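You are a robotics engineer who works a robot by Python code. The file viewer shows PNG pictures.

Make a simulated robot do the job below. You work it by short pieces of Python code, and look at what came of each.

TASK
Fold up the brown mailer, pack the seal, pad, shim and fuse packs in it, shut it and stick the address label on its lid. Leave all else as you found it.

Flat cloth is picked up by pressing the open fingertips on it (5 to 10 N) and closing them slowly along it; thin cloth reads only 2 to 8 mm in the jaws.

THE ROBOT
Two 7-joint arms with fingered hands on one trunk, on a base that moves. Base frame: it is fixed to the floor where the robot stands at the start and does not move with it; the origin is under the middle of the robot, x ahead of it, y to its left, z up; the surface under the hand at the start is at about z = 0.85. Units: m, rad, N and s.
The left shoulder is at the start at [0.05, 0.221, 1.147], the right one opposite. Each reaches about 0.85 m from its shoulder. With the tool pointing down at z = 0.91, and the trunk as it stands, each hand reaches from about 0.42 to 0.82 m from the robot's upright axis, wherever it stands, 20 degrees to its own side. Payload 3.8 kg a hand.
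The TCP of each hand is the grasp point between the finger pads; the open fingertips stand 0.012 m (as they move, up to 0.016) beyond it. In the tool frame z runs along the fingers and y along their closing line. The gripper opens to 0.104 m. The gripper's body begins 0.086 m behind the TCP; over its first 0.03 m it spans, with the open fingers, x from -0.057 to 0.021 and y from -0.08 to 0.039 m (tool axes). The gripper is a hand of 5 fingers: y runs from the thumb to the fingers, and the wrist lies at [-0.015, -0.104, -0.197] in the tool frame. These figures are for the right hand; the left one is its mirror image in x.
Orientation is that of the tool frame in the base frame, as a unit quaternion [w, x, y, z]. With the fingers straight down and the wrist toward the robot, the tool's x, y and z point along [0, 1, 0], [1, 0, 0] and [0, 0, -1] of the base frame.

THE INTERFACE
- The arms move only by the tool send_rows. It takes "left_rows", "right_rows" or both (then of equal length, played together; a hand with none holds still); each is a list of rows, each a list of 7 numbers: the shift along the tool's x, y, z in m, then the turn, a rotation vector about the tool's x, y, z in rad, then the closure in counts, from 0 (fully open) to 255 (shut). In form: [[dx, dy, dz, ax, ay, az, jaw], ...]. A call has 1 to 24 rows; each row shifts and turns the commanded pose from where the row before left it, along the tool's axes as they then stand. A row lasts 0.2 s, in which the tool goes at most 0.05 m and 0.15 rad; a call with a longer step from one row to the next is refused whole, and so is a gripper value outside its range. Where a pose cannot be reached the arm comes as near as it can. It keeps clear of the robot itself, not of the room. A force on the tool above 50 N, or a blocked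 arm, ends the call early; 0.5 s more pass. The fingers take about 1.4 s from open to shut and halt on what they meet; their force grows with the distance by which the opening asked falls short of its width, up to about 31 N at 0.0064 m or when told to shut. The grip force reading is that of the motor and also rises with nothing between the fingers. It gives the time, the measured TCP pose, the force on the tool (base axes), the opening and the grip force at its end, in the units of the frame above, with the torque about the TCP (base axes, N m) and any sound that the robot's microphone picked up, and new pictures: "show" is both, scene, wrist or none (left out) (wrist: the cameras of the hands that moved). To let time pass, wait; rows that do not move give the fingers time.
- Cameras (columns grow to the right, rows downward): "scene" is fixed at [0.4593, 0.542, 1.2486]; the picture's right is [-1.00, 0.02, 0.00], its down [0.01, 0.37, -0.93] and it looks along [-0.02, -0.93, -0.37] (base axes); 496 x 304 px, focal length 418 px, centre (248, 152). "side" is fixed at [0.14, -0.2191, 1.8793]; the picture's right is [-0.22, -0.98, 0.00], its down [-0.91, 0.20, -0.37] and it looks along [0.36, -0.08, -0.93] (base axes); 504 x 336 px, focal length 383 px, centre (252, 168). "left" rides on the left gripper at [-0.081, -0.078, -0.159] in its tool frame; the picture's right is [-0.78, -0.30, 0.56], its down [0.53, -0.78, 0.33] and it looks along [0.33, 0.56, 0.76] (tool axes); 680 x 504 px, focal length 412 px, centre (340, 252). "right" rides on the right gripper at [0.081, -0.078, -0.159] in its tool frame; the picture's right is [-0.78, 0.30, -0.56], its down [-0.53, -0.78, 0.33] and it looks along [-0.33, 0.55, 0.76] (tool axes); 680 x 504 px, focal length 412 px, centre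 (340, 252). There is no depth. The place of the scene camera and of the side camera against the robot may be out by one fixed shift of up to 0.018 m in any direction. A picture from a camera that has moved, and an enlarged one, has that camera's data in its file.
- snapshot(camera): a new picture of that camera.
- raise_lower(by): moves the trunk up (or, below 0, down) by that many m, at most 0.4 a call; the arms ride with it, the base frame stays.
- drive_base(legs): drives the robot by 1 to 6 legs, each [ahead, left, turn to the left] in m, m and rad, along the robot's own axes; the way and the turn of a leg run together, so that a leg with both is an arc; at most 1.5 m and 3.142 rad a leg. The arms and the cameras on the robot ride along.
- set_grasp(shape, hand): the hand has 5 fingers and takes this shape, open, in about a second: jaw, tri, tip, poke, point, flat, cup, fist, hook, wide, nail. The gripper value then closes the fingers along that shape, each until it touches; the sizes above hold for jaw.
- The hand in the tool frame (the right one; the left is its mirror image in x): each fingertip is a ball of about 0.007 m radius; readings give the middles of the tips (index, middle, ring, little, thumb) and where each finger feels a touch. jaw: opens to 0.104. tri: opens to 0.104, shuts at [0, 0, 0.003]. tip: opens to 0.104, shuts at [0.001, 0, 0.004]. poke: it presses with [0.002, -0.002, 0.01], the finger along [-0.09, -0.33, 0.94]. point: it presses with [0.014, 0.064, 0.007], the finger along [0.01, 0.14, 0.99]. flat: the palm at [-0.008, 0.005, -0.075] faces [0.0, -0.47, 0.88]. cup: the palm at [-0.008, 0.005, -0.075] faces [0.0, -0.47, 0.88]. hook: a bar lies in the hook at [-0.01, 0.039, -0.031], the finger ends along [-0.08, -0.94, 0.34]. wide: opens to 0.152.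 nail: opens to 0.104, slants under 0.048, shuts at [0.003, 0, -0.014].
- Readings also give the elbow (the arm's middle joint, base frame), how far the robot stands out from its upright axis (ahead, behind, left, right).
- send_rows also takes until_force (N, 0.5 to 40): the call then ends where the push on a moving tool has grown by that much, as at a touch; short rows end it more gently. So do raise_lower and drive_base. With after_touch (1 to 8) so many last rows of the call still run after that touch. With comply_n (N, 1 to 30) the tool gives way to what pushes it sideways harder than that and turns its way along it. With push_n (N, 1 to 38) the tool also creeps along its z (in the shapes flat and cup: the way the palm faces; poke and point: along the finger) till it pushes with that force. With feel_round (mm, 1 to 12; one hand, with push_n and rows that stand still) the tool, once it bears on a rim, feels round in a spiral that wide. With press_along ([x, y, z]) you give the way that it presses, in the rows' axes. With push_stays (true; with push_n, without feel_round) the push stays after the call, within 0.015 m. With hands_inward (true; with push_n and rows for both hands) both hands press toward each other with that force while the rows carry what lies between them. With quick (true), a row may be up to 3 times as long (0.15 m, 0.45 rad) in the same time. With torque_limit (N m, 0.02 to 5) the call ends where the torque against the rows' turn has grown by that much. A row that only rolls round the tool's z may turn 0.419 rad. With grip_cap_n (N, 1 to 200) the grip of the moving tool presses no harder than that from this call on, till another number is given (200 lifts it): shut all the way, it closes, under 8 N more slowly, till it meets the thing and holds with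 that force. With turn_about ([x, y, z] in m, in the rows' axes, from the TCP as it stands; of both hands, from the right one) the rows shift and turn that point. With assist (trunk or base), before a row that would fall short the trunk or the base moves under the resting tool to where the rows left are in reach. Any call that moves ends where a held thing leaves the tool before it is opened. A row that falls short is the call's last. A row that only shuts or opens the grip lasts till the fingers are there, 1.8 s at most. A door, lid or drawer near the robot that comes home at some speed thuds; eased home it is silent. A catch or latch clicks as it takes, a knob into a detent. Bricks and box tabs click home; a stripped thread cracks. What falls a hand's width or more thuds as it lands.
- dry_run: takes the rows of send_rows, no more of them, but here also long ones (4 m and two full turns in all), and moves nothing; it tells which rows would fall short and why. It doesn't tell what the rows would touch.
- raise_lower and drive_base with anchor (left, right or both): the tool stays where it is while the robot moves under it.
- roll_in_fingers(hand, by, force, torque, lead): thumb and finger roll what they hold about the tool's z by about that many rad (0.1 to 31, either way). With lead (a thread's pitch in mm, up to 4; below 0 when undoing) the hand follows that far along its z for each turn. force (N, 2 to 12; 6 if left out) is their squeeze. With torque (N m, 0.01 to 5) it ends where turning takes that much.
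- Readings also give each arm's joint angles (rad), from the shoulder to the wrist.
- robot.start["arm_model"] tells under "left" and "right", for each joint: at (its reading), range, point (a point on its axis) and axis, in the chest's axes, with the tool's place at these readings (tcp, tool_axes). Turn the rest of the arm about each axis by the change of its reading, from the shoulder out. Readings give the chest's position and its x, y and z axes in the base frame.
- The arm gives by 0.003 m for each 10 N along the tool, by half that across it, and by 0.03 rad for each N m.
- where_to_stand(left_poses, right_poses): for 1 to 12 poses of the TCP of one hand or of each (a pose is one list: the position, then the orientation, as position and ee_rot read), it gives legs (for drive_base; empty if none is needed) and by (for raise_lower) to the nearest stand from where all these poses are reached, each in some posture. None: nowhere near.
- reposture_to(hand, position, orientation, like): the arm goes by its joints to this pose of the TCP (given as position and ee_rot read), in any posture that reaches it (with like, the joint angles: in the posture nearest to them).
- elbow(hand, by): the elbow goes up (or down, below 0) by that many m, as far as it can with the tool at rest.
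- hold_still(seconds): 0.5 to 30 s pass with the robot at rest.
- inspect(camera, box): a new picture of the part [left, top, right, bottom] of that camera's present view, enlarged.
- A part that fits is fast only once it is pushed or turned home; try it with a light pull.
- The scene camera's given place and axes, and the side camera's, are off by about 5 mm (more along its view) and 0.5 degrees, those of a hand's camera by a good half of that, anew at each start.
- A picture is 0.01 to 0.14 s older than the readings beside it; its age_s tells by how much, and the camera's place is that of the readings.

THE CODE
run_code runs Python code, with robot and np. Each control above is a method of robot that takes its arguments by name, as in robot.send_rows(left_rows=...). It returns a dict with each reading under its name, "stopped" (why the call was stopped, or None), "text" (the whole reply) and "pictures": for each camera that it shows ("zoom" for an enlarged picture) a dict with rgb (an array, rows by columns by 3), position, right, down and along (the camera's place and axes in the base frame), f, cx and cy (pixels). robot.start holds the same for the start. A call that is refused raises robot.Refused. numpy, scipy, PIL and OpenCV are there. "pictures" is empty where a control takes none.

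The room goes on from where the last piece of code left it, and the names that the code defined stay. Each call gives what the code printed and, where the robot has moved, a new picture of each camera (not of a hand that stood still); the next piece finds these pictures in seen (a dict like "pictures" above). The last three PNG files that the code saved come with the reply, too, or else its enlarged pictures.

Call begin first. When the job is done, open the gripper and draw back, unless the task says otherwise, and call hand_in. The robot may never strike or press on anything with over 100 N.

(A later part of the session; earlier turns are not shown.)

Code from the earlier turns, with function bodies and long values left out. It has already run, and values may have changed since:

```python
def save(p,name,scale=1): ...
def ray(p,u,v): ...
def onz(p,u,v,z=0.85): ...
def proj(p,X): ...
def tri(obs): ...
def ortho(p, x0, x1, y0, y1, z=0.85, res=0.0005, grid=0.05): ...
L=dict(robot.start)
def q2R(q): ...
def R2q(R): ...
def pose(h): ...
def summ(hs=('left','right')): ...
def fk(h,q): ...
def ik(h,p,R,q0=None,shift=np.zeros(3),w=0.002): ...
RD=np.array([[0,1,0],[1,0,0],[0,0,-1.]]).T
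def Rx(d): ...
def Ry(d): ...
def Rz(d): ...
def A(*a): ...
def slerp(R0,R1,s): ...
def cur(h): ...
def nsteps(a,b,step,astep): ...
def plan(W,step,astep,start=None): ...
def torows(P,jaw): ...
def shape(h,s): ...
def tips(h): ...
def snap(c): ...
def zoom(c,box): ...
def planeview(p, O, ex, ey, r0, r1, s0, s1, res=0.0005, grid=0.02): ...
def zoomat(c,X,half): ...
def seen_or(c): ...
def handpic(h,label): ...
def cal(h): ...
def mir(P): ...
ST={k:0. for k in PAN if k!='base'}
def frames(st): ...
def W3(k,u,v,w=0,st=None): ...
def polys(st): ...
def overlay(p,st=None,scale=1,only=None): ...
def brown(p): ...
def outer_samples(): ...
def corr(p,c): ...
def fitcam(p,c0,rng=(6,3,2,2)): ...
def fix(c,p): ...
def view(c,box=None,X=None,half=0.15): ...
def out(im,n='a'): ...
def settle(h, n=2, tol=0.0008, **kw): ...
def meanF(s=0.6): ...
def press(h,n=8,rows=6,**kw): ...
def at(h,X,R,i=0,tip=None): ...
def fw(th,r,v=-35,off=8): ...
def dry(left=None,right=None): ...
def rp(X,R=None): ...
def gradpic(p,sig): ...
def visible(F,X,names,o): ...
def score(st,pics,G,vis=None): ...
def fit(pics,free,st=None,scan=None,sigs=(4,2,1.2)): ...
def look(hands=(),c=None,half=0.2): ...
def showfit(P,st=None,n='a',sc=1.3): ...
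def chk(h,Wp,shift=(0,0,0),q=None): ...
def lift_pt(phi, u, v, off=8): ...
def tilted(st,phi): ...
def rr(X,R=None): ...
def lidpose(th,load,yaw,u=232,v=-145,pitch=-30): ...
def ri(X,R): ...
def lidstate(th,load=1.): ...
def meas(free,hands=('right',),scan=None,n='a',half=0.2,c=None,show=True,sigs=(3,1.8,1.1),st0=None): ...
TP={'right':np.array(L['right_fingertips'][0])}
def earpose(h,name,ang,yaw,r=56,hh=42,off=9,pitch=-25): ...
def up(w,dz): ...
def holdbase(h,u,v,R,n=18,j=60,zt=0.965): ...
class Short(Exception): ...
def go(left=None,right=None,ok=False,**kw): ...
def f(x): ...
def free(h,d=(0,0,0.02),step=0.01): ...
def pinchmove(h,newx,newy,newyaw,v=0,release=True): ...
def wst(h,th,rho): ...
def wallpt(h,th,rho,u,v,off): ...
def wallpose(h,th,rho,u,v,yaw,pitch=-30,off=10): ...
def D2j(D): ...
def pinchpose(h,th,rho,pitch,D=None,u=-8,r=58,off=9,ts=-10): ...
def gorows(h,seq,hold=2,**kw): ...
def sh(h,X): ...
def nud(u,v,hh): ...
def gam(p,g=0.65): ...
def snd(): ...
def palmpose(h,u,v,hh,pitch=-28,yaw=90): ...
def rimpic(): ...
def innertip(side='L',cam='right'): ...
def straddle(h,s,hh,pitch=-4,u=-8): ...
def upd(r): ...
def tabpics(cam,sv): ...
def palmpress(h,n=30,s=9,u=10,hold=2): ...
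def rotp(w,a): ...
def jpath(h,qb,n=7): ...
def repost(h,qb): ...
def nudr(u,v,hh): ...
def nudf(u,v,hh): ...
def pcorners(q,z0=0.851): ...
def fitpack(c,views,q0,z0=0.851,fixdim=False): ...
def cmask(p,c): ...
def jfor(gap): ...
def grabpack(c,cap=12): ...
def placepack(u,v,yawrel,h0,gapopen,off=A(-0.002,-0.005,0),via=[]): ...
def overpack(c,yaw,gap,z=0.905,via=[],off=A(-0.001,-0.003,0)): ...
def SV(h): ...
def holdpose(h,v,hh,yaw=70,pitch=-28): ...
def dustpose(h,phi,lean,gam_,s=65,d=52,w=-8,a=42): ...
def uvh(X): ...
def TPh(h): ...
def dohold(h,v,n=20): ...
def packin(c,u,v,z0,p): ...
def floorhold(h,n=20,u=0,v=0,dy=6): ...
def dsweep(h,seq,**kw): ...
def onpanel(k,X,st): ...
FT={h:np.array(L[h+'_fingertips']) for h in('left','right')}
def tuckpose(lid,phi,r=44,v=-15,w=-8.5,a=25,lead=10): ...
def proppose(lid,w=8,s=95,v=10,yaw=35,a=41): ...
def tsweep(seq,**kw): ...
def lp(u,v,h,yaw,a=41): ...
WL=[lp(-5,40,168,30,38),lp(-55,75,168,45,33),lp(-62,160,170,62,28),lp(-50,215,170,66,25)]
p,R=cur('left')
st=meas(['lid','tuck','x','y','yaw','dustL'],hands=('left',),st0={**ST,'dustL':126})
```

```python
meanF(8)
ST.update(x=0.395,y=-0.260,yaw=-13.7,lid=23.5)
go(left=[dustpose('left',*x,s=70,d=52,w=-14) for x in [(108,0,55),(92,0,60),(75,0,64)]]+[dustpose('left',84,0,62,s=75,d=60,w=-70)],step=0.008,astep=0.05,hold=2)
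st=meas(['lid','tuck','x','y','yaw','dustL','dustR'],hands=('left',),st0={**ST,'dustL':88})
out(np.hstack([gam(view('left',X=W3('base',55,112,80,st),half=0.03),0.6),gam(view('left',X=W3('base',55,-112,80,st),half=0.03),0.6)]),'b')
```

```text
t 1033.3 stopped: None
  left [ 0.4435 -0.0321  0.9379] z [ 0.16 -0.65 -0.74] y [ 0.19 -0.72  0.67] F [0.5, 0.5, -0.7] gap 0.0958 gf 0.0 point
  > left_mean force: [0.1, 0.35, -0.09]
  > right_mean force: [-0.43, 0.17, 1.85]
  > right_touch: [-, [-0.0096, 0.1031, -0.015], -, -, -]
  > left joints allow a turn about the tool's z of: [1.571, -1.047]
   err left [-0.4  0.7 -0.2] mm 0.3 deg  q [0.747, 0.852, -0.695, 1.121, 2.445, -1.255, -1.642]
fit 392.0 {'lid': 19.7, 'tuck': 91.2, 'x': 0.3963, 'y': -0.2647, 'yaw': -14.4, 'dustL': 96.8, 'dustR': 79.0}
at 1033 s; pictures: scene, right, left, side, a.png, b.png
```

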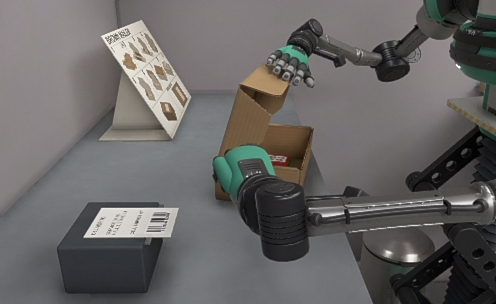

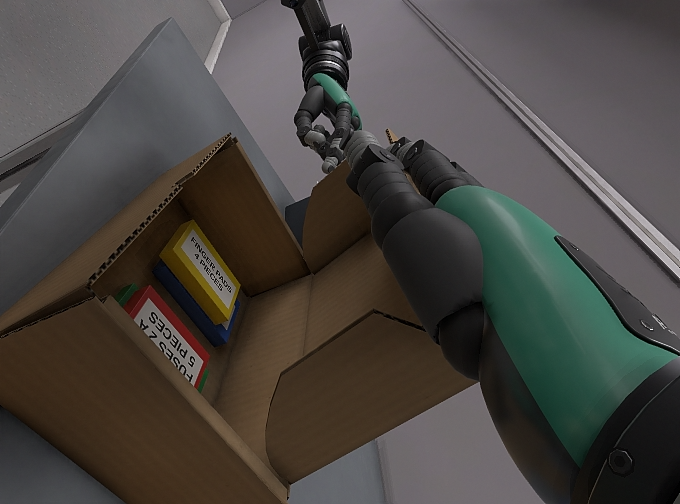

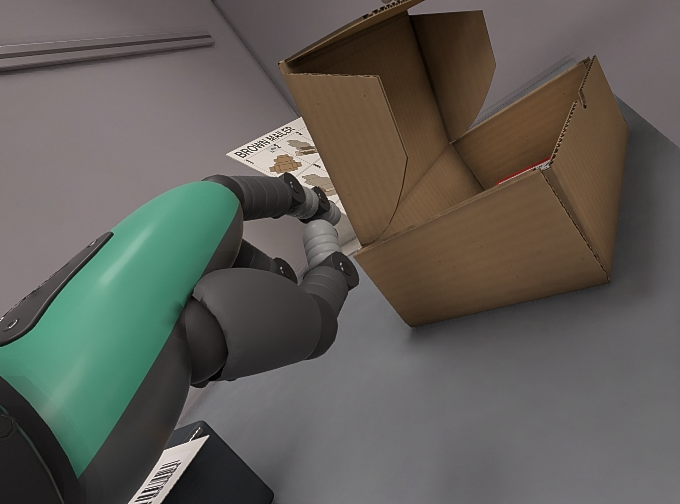

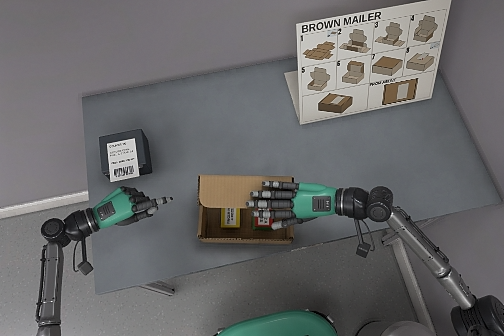

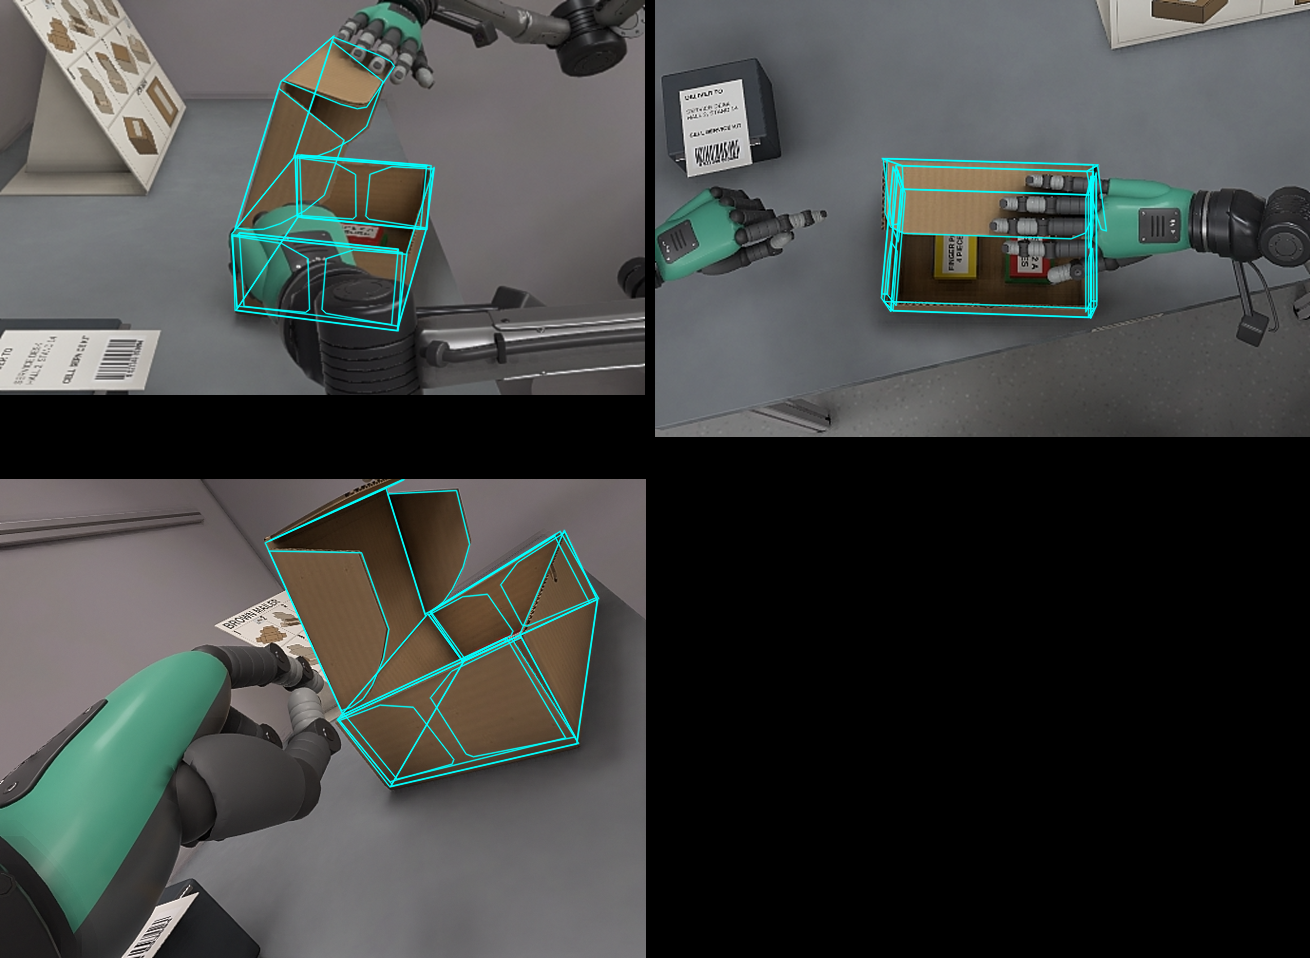

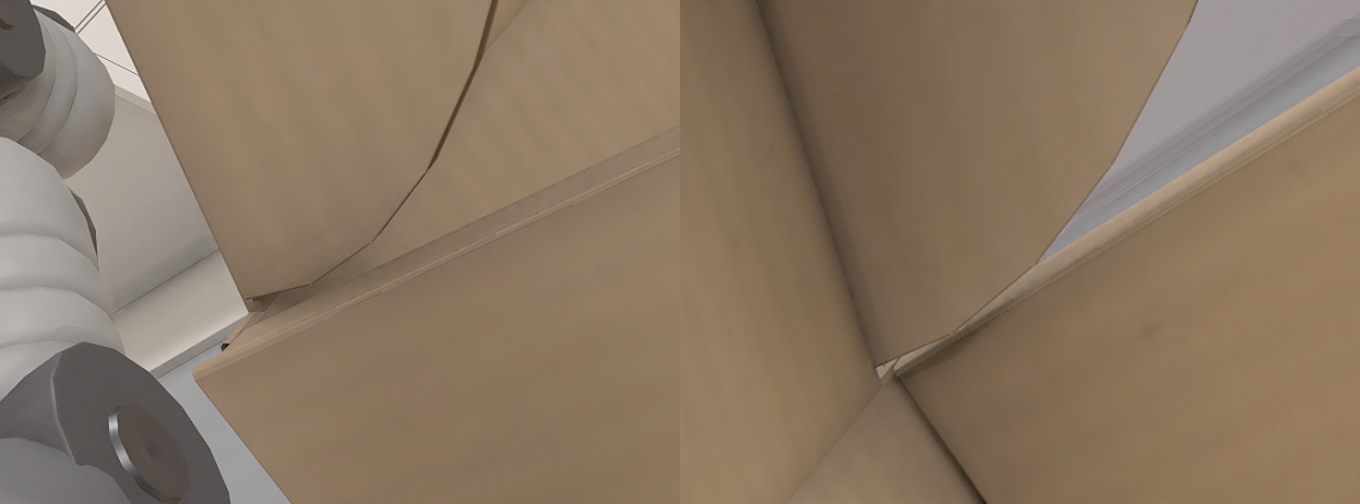

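```python
ST.update(x=0.3963,y=-0.2645,yaw=-14.3,lid=19.7,tuck=91,dustL=97,dustR=80)
p,R=cur('right')
go(right=[(p+A(0.004,0,0.02),R),(p+A(0.015,0,0.055),R),(p+A(0.015,-0.03,0.10),R)],step=0.008,hold=1)
p,R=cur('right')
go(right=[(p+A(-0.02,-0.14,0.01),Rz(75)@RD@Rx(-30)),(A(0.33,-0.55,1.0),Rz(65)@RD@Rx(-35))],step=0.025,hold=1)
st=meas(['lid','tuck','x','y','yaw','dustL','dustR'],hands=('left','right'),st0={**ST,'lid':9,'tuck':66},scan=None)
```

```text
t 1036.7 stopped: None
  right [ 0.3852 -0.3809  1.0962] z [ 0.48  0.38 -0.79] y [-0.03  0.91  0.42] F [-0.3, 1.1, -0.7] gap 0.0958 gf 0.1 flat
  > right joints allow a turn about the tool's z of: [2.443, -2.793]
   err right [0.3 0.8 0.3] mm 0.2 deg  q [0.555, 0.826, -0.243, 2.04, 1.667, -1.091, -1.03]
t 1039.3 stopped: None
  right [ 0.3287 -0.5464  0.9986] z [ 0.24  0.52 -0.82] y [0.35 0.74 0.58] F [-0.2, 0.4, 0.7] gap 0.0958 gf 0.1 flat
  > right joints allow a turn about the tool's z of: [3.491, -2.269]
   err right [-1.3  3.6 -1.4] mm 0.3 deg  q [-0.089, 0.859, 0.328, 1.845, 2.039, -1.251, -1.161]
fit 577.9 {'lid': 14.7, 'tuck': 70.2, 'x': 0.3968, 'y': -0.2638, 'yaw': -14.2, 'dustL': 96.1, 'dustR': 81.1}
at 1039 s; pictures: scene, right, side, a.png
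```

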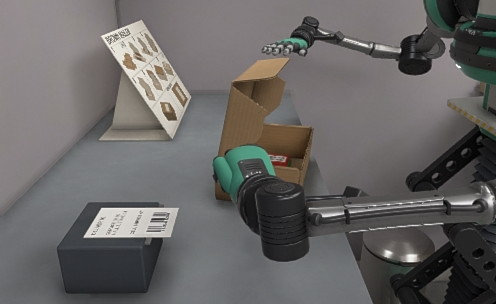

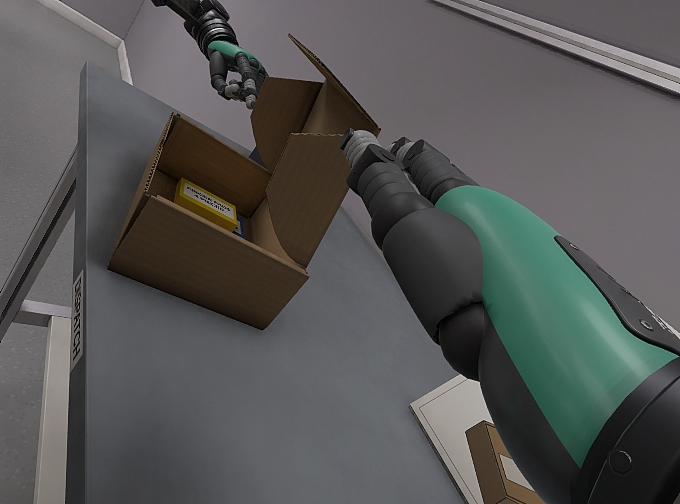

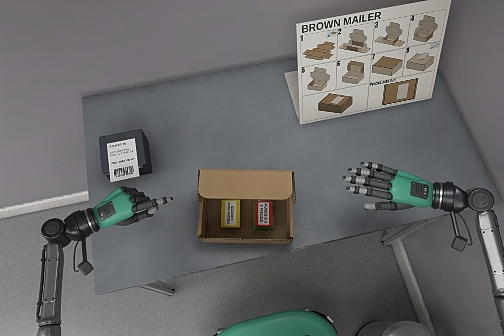

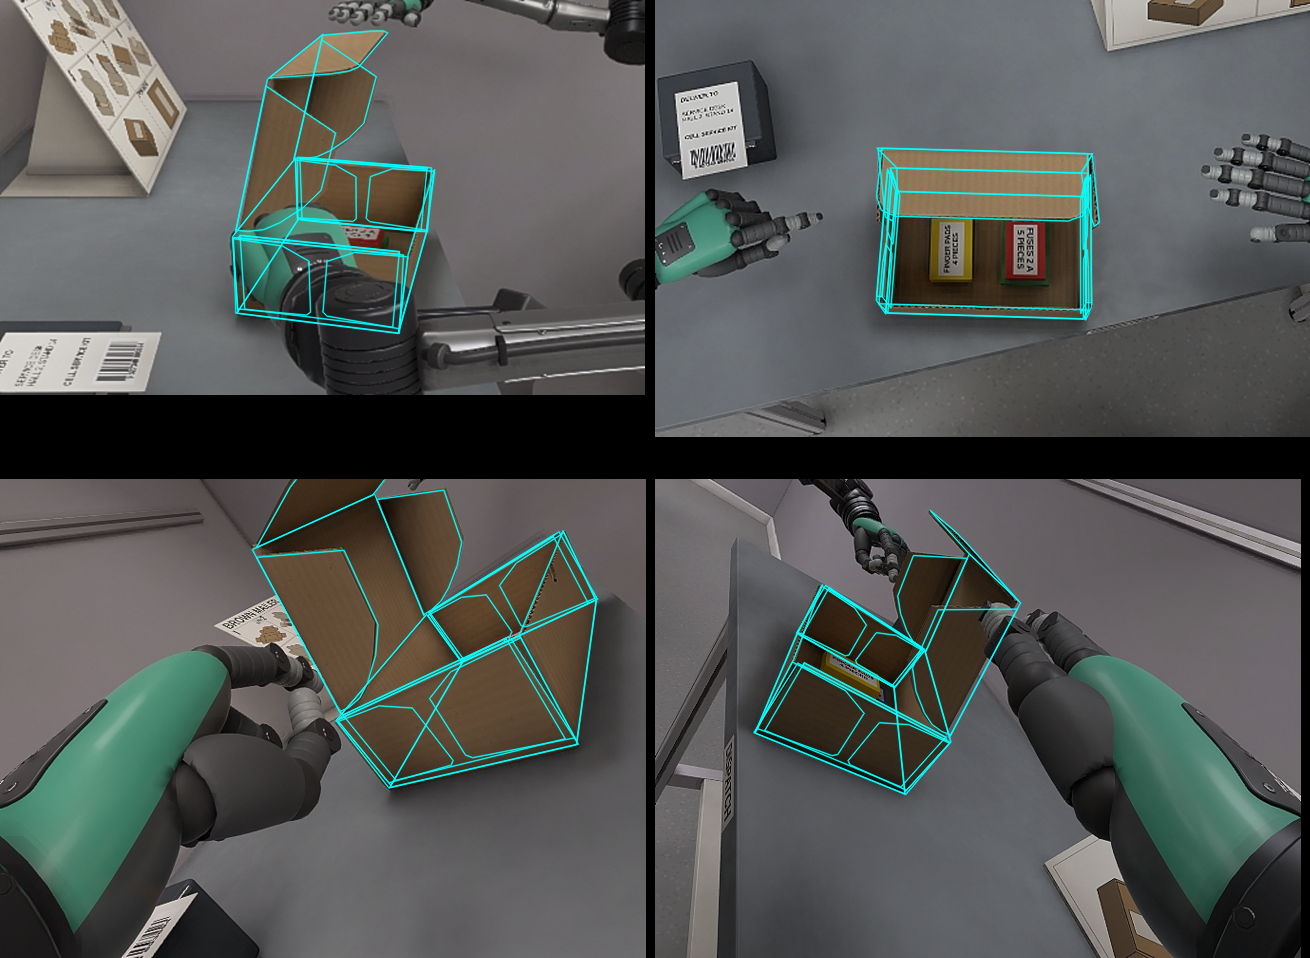

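```python
for k in ['x','y','yaw','lid','dustR','dustL','tuck']: ST[k]=st[k]
p,R=cur('left')
go(left=(A(0.41,0.0,1.06),Rz(-85)@RD@Rx(-30)),hold=1,quiet=True)
shape('left','flat');shape('right','point');meanF(1)
FT['left']=np.array(L['left_fingertips']);print(FT['left'])
def cornerpose(lid,g=3,v=10,hd=80,a=25,t=None,phi=None,back=0):
    phi=ST['tuck'] if phi is None else phi
    st={**ST,'lid':lid};th=lid+ST['back']-90
    tb=90-th-phi/2;t=tb if t is None else t
    Rb=Rz(ST['yaw'])
    X=W3('lid',303-back,v,0,st)+Rb@Ry(tb)@A(0,0,g/1000)
    return at('left',X,Rb@Ry(t)@Rz(-hd)@RD@Rx(-a),tip=(FT['left'][1]+FT['left'][2])/2)
for lid in (14.7,30,45):
    p,R=cornerpose(lid,t=None);S={**ST,'lid':lid}
    print(lid);print(np.c_[onpanel('tuck',p+FT['left']@R.T,S),onpanel('lid',p+FT['left']@R.T,S)])
chk('left',[cornerpose(14.7,g=40),cornerpose(14.7),cornerpose(30),cornerpose(45),cornerpose(60)])
```

```text
left flat [[-0.0121, 0.0944, -0.0234], [0.0112, 0.0999, -0.0129], [0.0319, 0.0923, -0.0186], [0.0532, 0.0674, -0.0286], [-0.0416, 0.0561, -0.0476]] 0.0958 None
right point [[0.0138, 0.0658, -0.0007], [-0.0099, -0.0064, -0.0542], [-0.0251, -0.0111, -0.0581], [-0.0365, -0.0094, -0.061], [0.0187, 0.0344, -0.0292]] 0.0 None
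[[-0.0126  0.0959 -0.0244]
 [ 0.011   0.1069 -0.0186]
 [ 0.0327  0.0967 -0.0248]
 [ 0.0548  0.0765 -0.0364]
 [-0.0406  0.0565 -0.0472]]
14.7
[[330.   10.4 -22.6 333.4  10.4  17.7]
 [309.6   2.3  -7.5 312.2   2.3   3.6]
 [293.   17.7   2.6 297.2  17.7  -8.5]
 [277.4  44.4  11.1 283.8  44.4 -20.4]
 [356.7  50.2 -46.2 364.7  50.2  34.8]]
30
[[330.   10.4 -22.6 333.4  10.4  17.7]
 [309.6   2.3  -7.5 312.2   2.3   3.6]
 [293.   17.7   2.6 297.2  17.7  -8.5]
 [277.4  44.4  11.1 283.8  44.4 -20.4]
 [356.7  50.2 -46.2 364.7  50.2  34.8]]
45
[[330.   10.4 -22.6 333.4  10.4  17.7]
 [309.6   2.3  -7.5 312.2   2.3   3.6]
 [293.   17.7   2.6 297.2  17.7  -8.5]
 [277.4  44.4  11.1 283.8  44.4 -20.4]
 [356.7  50.2 -46.2 364.7  50.2  34.8]]
   left [ 1.43  0.32 -1.05  0.64  2.2  -1.83 -0.75] e 0.000 0.000 elb [0.22 0.03 1.17] wr [ 0.54 -0.03  1.19]
   left [ 1.32  0.45 -1.04  0.89  2.22 -1.74 -0.71] e 0.000 0.000 elb [0.2  0.06 1.15] wr [ 0.52 -0.02  1.17]
   left [ 1.14  0.68 -0.98  1.31  2.17 -1.51 -0.84] e 0.000 0.000 elb [0.16 0.12 1.12] wr [ 0.46 -0.01  1.15]
   left [ 0.97  0.83 -0.92  1.56  2.13 -1.31 -1.05] e 0.000 0.000 elb [0.11 0.16 1.1 ] wr [0.41 0.01 1.12]
   left [ 0.78  0.93 -0.86  1.71  2.12 -1.11 -1.34] e 0.000 0.000 elb [0.07 0.18 1.09] wr [0.36 0.02 1.08]
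at 1044 s; pictures: scene, right, left, side
```

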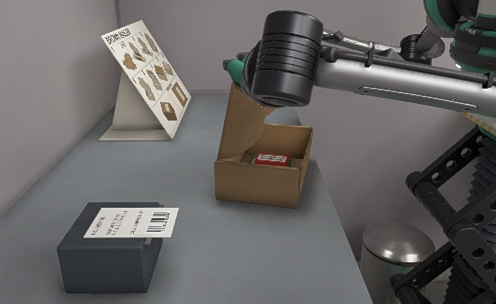

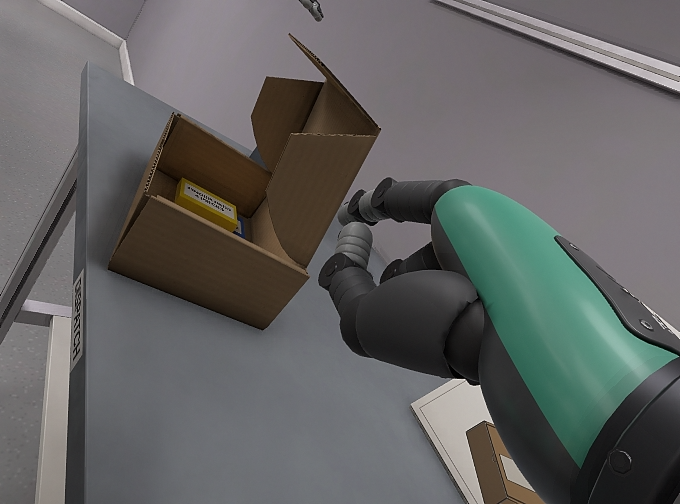

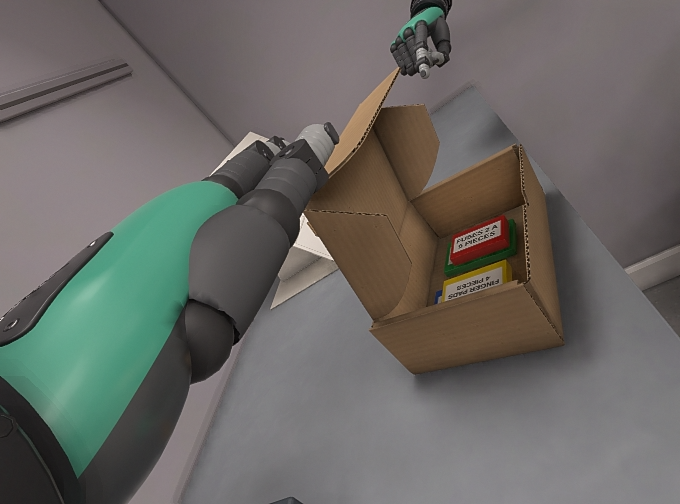

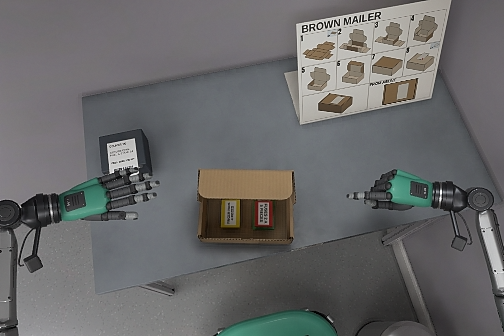

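```python
HD=75
go(left=[cornerpose(14.7,g=60,v=60,t=25,hd=HD),cornerpose(14.7,g=30,t=35,hd=HD),cornerpose(14.7,g=9,t=38,hd=HD)],step=0.015,hold=1);settle('left')
def assist(lid,phi,w=-8): 
    return dustpose('right',phi,lid-ST['lid'],72,s=82,d=46,w=w)
go(right=[assist(14.7,81,-50),assist(14.7,81,-13)],step=0.015,hold=1);settle('right')
print(np.c_[onpanel('tuck',tips('left'),ST),onpanel('lid',tips('left'),ST)]);print(onpanel('dustR',tips('right'),ST))
out(np.hstack([gam(view('right',X=W3('lid',303,10,0),half=0.04),0.6),gam(view('left',X=W3('lid',303,10,0),half=0.04),0.6)]),'b')
```

```text
t 1047.5 stopped: None
  left [ 0.3976 -0.1775  1.057 ] z [-0.56 -0.28 -0.78] y [ 0.21 -0.96  0.19] F [0.4, -0.2, 0.1] gap 0.0 gf 0.0 flat
  > left joints allow a turn about the tool's z of: [0.524, -2.967]
   err left [-0.9 -0.6 -1.3] mm 0.5 deg  q [1.293, 0.534, -1.018, 1.072, 2.171, -1.628, -0.646]
t 1051.0 stopped: None
  right [ 0.3697 -0.4383  0.9579] z [ 0.36  0.57 -0.74] y [0.4  0.63 0.67] F [0.7, 0.0, -0.2] gap 0.0 gf 0.1 point
  > right joints allow a turn about the tool's z of: [2.443, -2.618]
   err right [-1.4  0.8 -0.7] mm 0.1 deg  q [-0.017, 0.665, 0.042, 1.925, 1.826, -0.906, -1.131]
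[[325.9   8.5 -26.3 335.5   8.5  12.6]
 [304.    2.9 -12.4 315.    2.9  -3.2]
 [288.1  20.1  -4.4 302.1  20.1 -15.5]
 [274.1  48.4   1.7 291.6  48.4 -26.6]
 [357.4  45.  -49.9 368.4  45.   34.2]]
[[ 237.4 -152.3  -12.8]
 [ 233.6 -173.2 -104.1]
 [ 234.6 -162.1 -115.5]
 [ 234.1 -153.1 -123.6]
 [ 238.2 -175.6  -47.5]]
at 1052 s; pictures: scene, right, left, side, b.png
```

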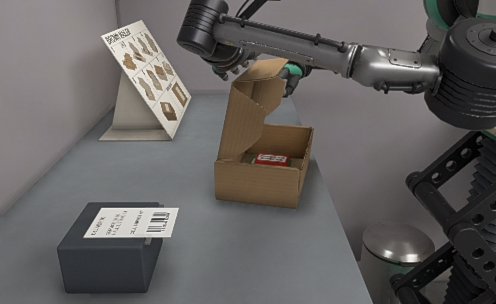

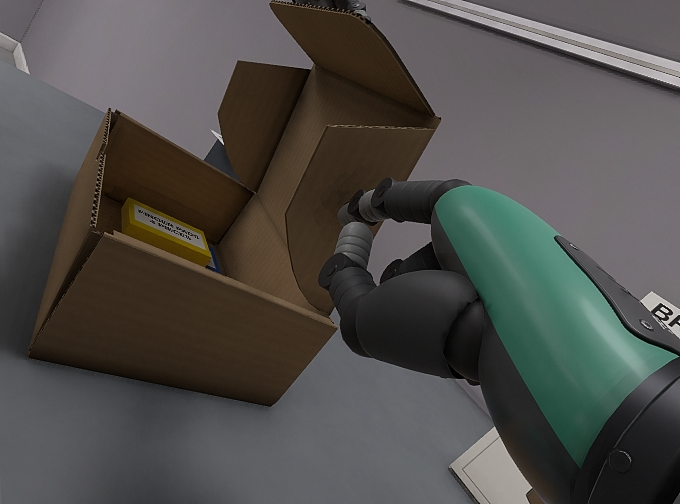

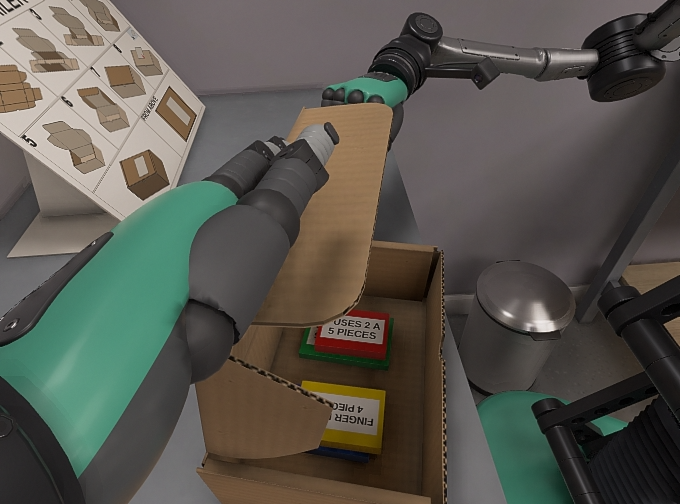

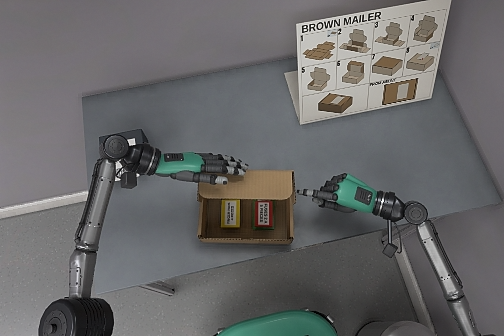

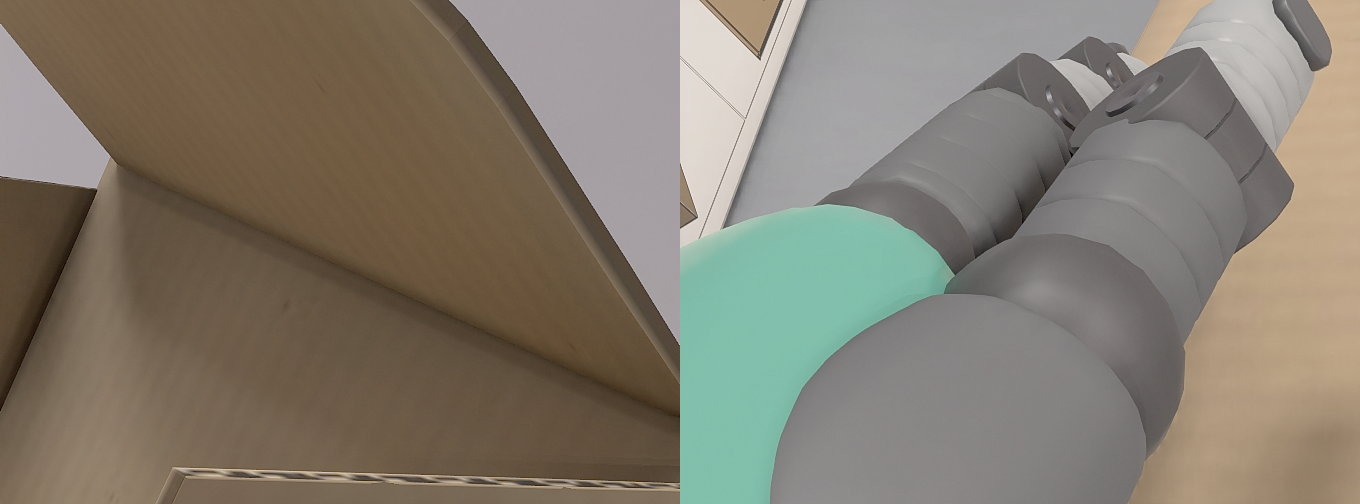

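```python
LID0=ST['lid']
def cp(lid,g=1,**k): return cornerpose(lid,g=g,hd=HD,t=90-(lid-2)-ST['tuck']/2-4,**k)
go(left=[cp(15.5,2),cp(18,1),cp(23,1),cp(28,1),cp(33,1)],right=[assist(15.5,94),assist(18,94),assist(23,94),assist(28,94),assist(33,94)],step=0.005,astep=0.04,hold=2)
st=meas(['lid','tuck','x','y','yaw','dustR'],hands=('left','right'),st0={**ST,'lid':33,'dustR':94})
print(np.c_[onpanel('tuck',tips('left'),st),onpanel('lid',tips('left'),st)])
```

```text
t 1055.9 stopped: None
  left [ 0.3621 -0.1629  1.0176] z [-0.29 -0.35 -0.89] y [ 0.14 -0.94  0.32] F [-0.1, 0.7, 3.9] gap 0.0 gf 0.0 flat
  right [ 0.3563 -0.4196  0.9376] z [ 0.36  0.57 -0.74] y [0.4  0.63 0.67] F [0.4, -0.4, 0.4] gap 0.0963 gf 0.0 point
  > left_mean force: [0.24, 0.4, 3.44]
  > left_touch: [-, [0.0131, 0.1049, -0.0148], -, -, -]
  > right_mean force: [-0.11, -0.49, -0.31]
  > right_touch: [[0.018, 0.0674, 0.0047], -, -, -, -]
  > left joints allow a turn about the tool's z of: [1.92, -4.189]
  > right joints allow a turn about the tool's z of: [1.745, -2.618]
   err left [1.3 4.5 3.9] mm 0.6 deg  q [1.07, 0.815, -0.949, 1.531, 2.135, -1.328, -0.845]
   err right [ 2.5 -0.6  3.1] mm 0.1 deg  q [-0.075, 0.627, 0.017, 1.951, 1.796, -0.871, -1.171]
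fit 475.9 {'lid': 31.7, 'tuck': 71.5, 'x': 0.396, 'y': -0.2632, 'yaw': -13.6, 'dustR': 93.9}
[[333.8  12.1 -21.8 333.5  12.1  22.3]
 [312.4   7.2  -8.3 313.8   7.2   6.3]
 [295.7  23.   -0.1 300.8  23.   -7. ]
 [281.3  51.    6.1 290.3  51.  -18.7]
 [365.   49.2 -44.9 365.2  49.2  44.6]]
at 1056 s; pictures: scene, right, left, side, a.png
```

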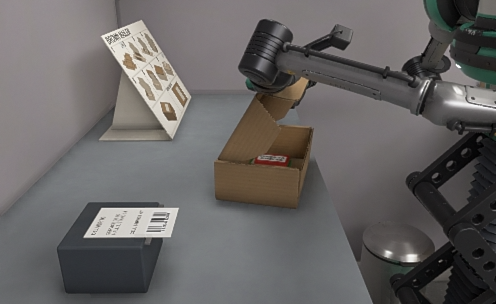

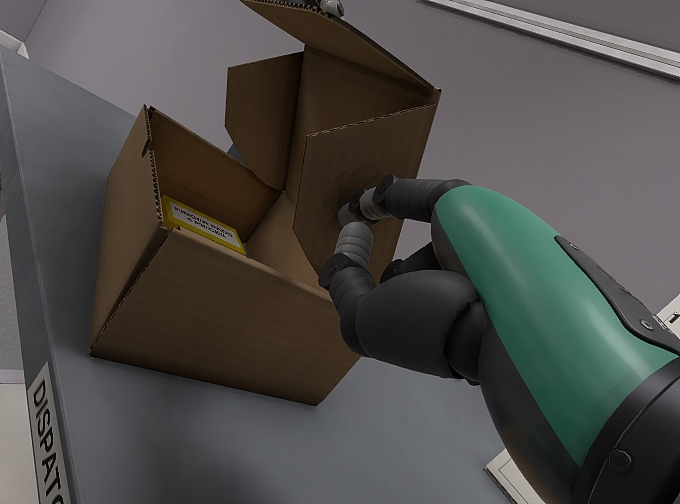

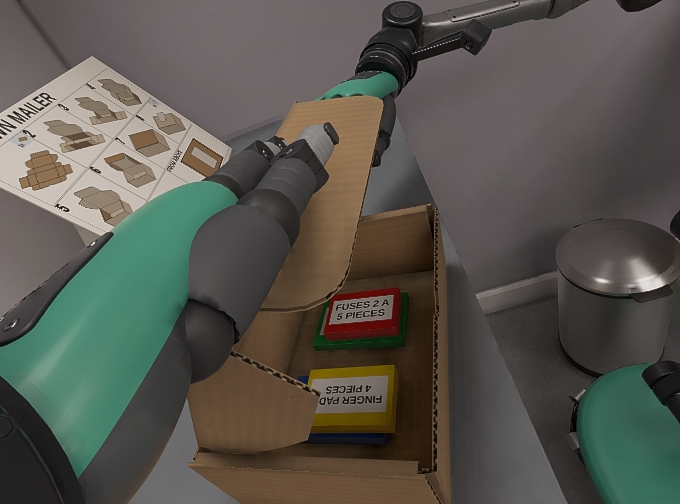

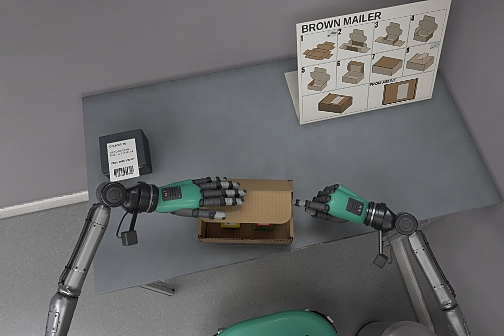

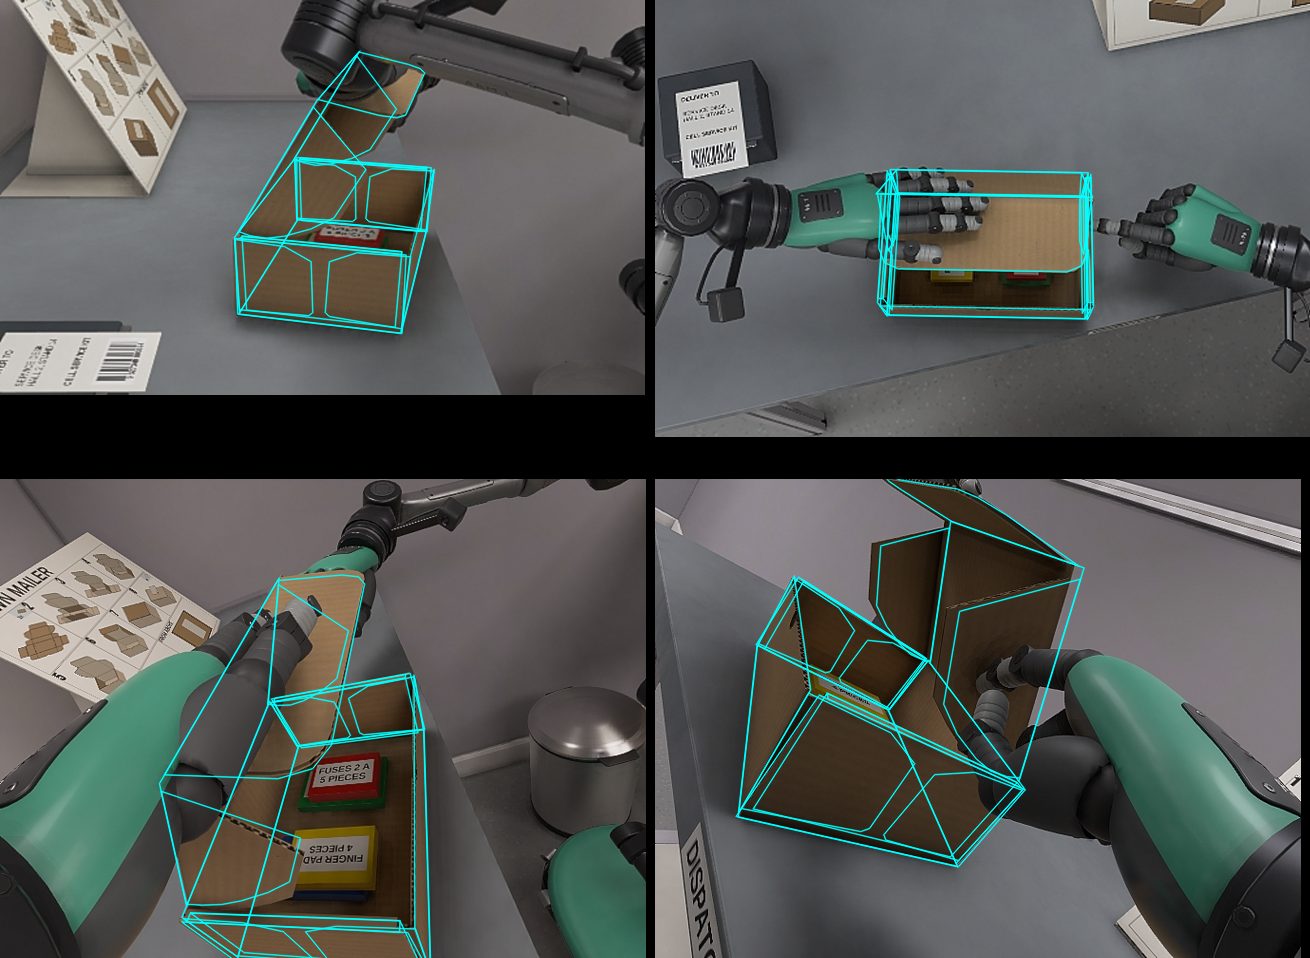

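```python
def assist2(lid,phi,w=-8,s=95): return dustpose('right',phi,lid-ST['lid'],72,s=s,d=44,w=w,a=38)
go(left=[cp(38,1,back=1),cp(43,1,back=2),cp(47,1,back=3)],right=[assist2(38,94,s=88),assist2(43,94,s=93),assist2(47,94,s=97)],step=0.005,astep=0.04,hold=1)
go(right=[assist2(47,90,w=-25,s=99),assist2(47,90,w=-70,s=110)],step=0.012,hold=1)
st=meas(['lid','tuck','x','y','yaw','dustR'],hands=('left','right'),st0={**ST,'lid':46,'dustR':89})
print(np.c_[onpanel('tuck',tips('left'),st),onpanel('lid',tips('left'),st)])
```

```text
t 1058.4 stopped: None
  left [ 0.3473 -0.1621  0.9789] z [-0.08 -0.41 -0.91] y [ 0.05 -0.91  0.41] F [-1.2, 0.8, 4.8] gap 0.0 gf 0.0 flat
  right [ 0.337  -0.4176  0.9296] z [ 0.33  0.52 -0.79] y [0.42 0.66 0.62] F [-0.1, -0.4, 0.2] gap 0.0963 gf 0.0 point
  > left_touch: [-, [0.0104, 0.1048, -0.0159], [0.0277, 0.0758, -0.0281], -, -]
  > right_touch: [[0.0193, 0.0674, 0.0049], -, -, -, -]
  > left joints allow a turn about the tool's z of: [2.269, -3.491]
  > right joints allow a turn about the tool's z of: [1.571, -2.793]
   err left [0.2 1.8 3.2] mm 0.8 deg  q [0.895, 0.941, -0.909, 1.71, 2.126, -1.117, -1.1]
   err right [ 2.1 -0.6  1. ] mm 0.4 deg  q [-0.138, 0.677, 0.021, 2.032, 1.723, -0.84, -1.084]
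t 1060.3 stopped: None
  right [ 0.3115 -0.4792  0.9401] z [ 0.33  0.52 -0.79] y [0.42 0.66 0.62] F [0.2, 0.7, -0.4] gap 0.0 gf 0.0 point
  > left_touch: [-, [0.015, 0.1061, -0.0184], -, -, -]
  > right joints allow a turn about the tool's z of: [2.443, -2.618]
   err right [ 1.2 -1.2  2. ] mm 0.2 deg  q [-0.291, 0.695, 0.258, 2.039, 1.88, -0.974, -1.187]
fit 482.3 {'lid': 47.6, 'tuck': 69.4, 'x': 0.4028, 'y': -0.2633, 'yaw': -14.4, 'dustR': 89.3}
[[334.5   7.6 -18.5 331.4   7.6  23. ]
 [310.5   4.5  -8.4 313.5   4.5   4.1]
 [295.8  17.9   3.9 296.8  17.9  -5.4]
 [282.6  47.5   9.3 287.1  47.5 -15.9]
 [366.2  44.2 -41.9 364.4  44.2  44.4]]
at 1060 s; pictures: scene, right, left, side, a.png
```

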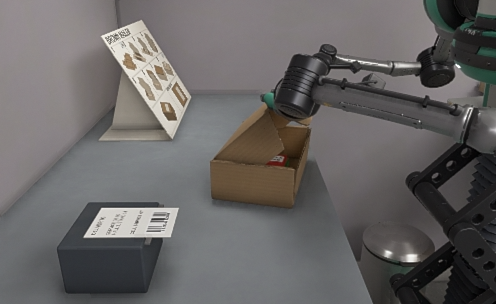

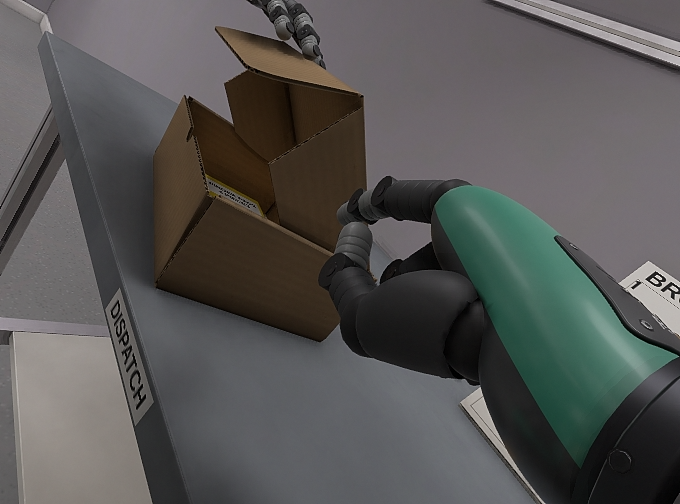

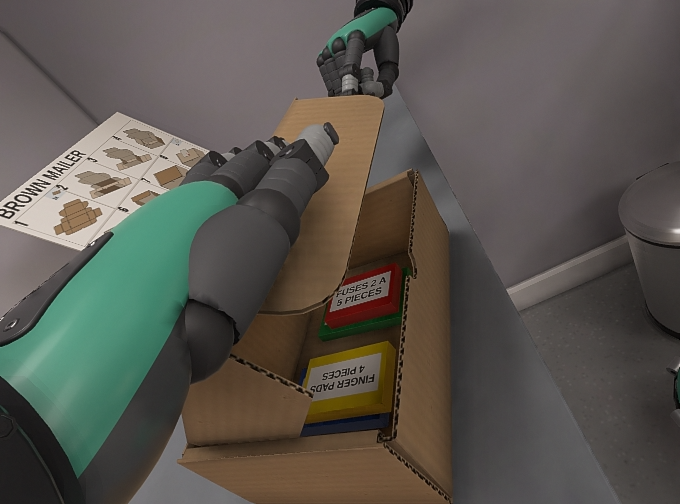

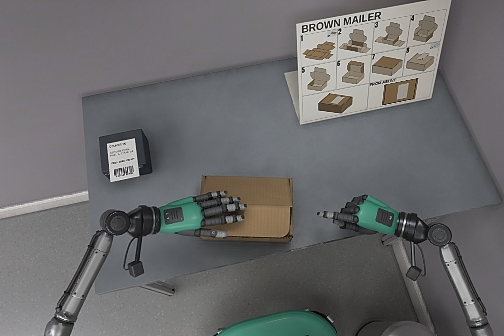

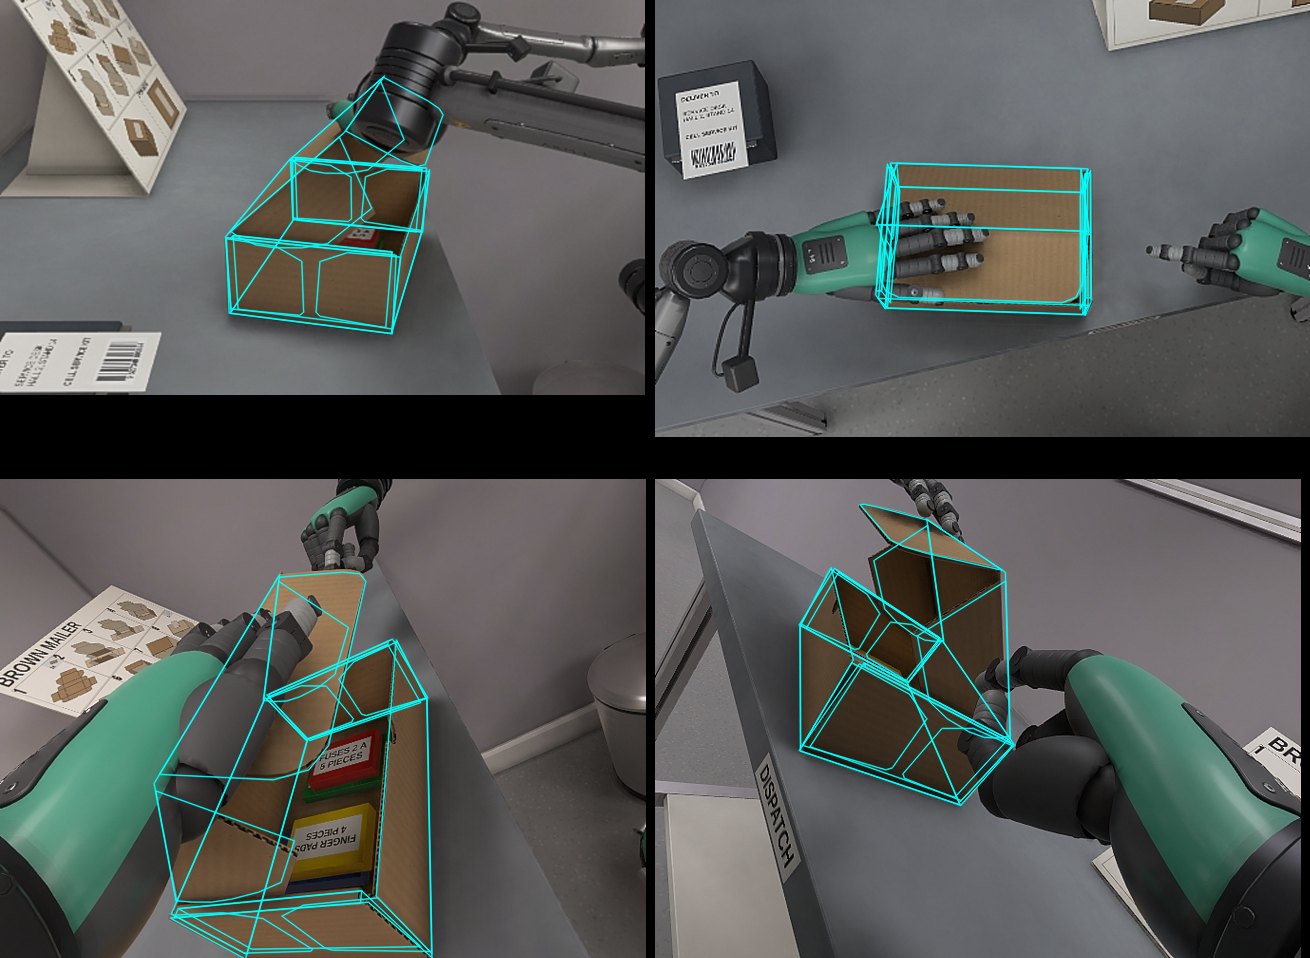

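```python
ST.update(x=0.4028,y=-0.2633,yaw=-14.3,lid=47.6,tuck=70,dustR=89)
def toppose(lid,s=118,v=15,w=-7,hd=80,a=25,dt=0):
    st={**ST,'lid':lid};th=lid+ST['back']-90
    p,R=at('left',W3('lid',154+s,v,0,st),Rz(ST['yaw'])@Ry(90-th+dt)@Rz(-hd)@RD@Rx(-a),tip=FT['left'][2])
    q=onpanel('lid',p+FT['left']@R.T,st);m=q[:,0]<303
    return (p+frames(st)['lid'][0][:,2]*(w-q[m,2].max())/1000,R)
p,R=toppose(48);print(onpanel('lid',p+FT['left']@R.T,{**ST,'lid':48}))
p,R=toppose(48,s=141,dt=-20);print(onpanel('lid',p+FT['left']@R.T,{**ST,'lid':48}))
def tkpose(lid,phi,r=50,v=-28,w=-8,hd=40,a=38):
    st={**ST,'lid':lid,'tuck':phi}
    return at('right',W3('tuck',303+r,v,w,st),Rz(ST['yaw']+hd)@RD@Rx(-a),tip=TP['right'])
for lid,phi in [(48,70),(50,85),(52,100),(55,104),(58,105),(60,105),(63,104),(66,102)]:
    S={**ST,'lid':lid,'tuck':phi};p,R=tkpose(lid,phi)
    print(lid,phi,'tip of tuck',uvh(W3('tuck',377,0,0,S))[0],'finger',uvh(p+R@TP['right'])[0],'thumb',uvh(p+R@A(0.0187,0.0344,-0.0292))[0])
print('front wall top',uvh(W3('front',-154,0,0)))
chk('right',[tkpose(48,70,w=-30),tkpose(52,100),tkpose(63,104)])
```

```text
[[316.7   7.7  -7.6]
 [291.3  -0.5  -7. ]
 [272.   15.   -8.3]
 [254.3  41.7 -10.3]
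 [352.2  47.5 -11.6]]
[[336.8   7.7   8.9]
 [312.7  -0.5   0.8]
 [295.   15.   -7. ]
 [279.   41.7 -14.9]
 [371.5  47.5  17.3]]
48 70 tip of tuck [-94.5  -0.  148.5] finger [-76.4 -28.  166.2] thumb [-109.7  -50.2  172.4]
50 85 tip of tuck [-85.6  -0.  126.7] finger [-73.5 -28.  148.9] thumb [-106.8  -50.2  155.1]
52 100 tip of tuck [-71.9   0.  109.1] finger [-66.9 -28.  133.9] thumb [-100.1  -50.2  140.1]
55 104 tip of tuck [-68.7  -0.   99. ] finger [-66.7 -28.  124.2] thumb [-99.9 -50.2 130.4]
58 105 tip of tuck [-68.4   0.   90.8] finger [-68.2 -28.  116.1] thumb [-101.4  -50.2  122.3]
60 105 tip of tuck [-68.8  -0.   85.6] finger [-69.4 -28.  110.9] thumb [-102.7  -50.2  117.1]
63 104 tip of tuck [-70.3   0.   78.2] finger [-71.8 -28.  103.5] thumb [-105.   -50.2  109.6]
66 102 tip of tuck [-72.6   0.   71. ] finger [-74.6 -28.   96.2] thumb [-107.8  -50.2  102.3]
front wall top [[-81.2  -0.   77.4]]
   right [-0.53 -0.33 -0.3   2.48  0.31 -0.79 -0.75] e 0.039 0.025 elb [-0.19 -0.38  0.98] wr [ 0.12 -0.39  1.06]
   right [-0.57 -0.26 -0.24  2.47  0.41 -0.73 -0.77] e 0.000 0.000 elb [-0.21 -0.4   0.98] wr [ 0.12 -0.41  1.04]
   right [-0.6  -0.2  -0.23  2.4   0.49 -0.62 -0.8 ] e 0.000 0.000 elb [-0.22 -0.42  0.98] wr [ 0.11 -0.41  1.01]
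at 1060 s; pictures: none, as the robot has not moved
```

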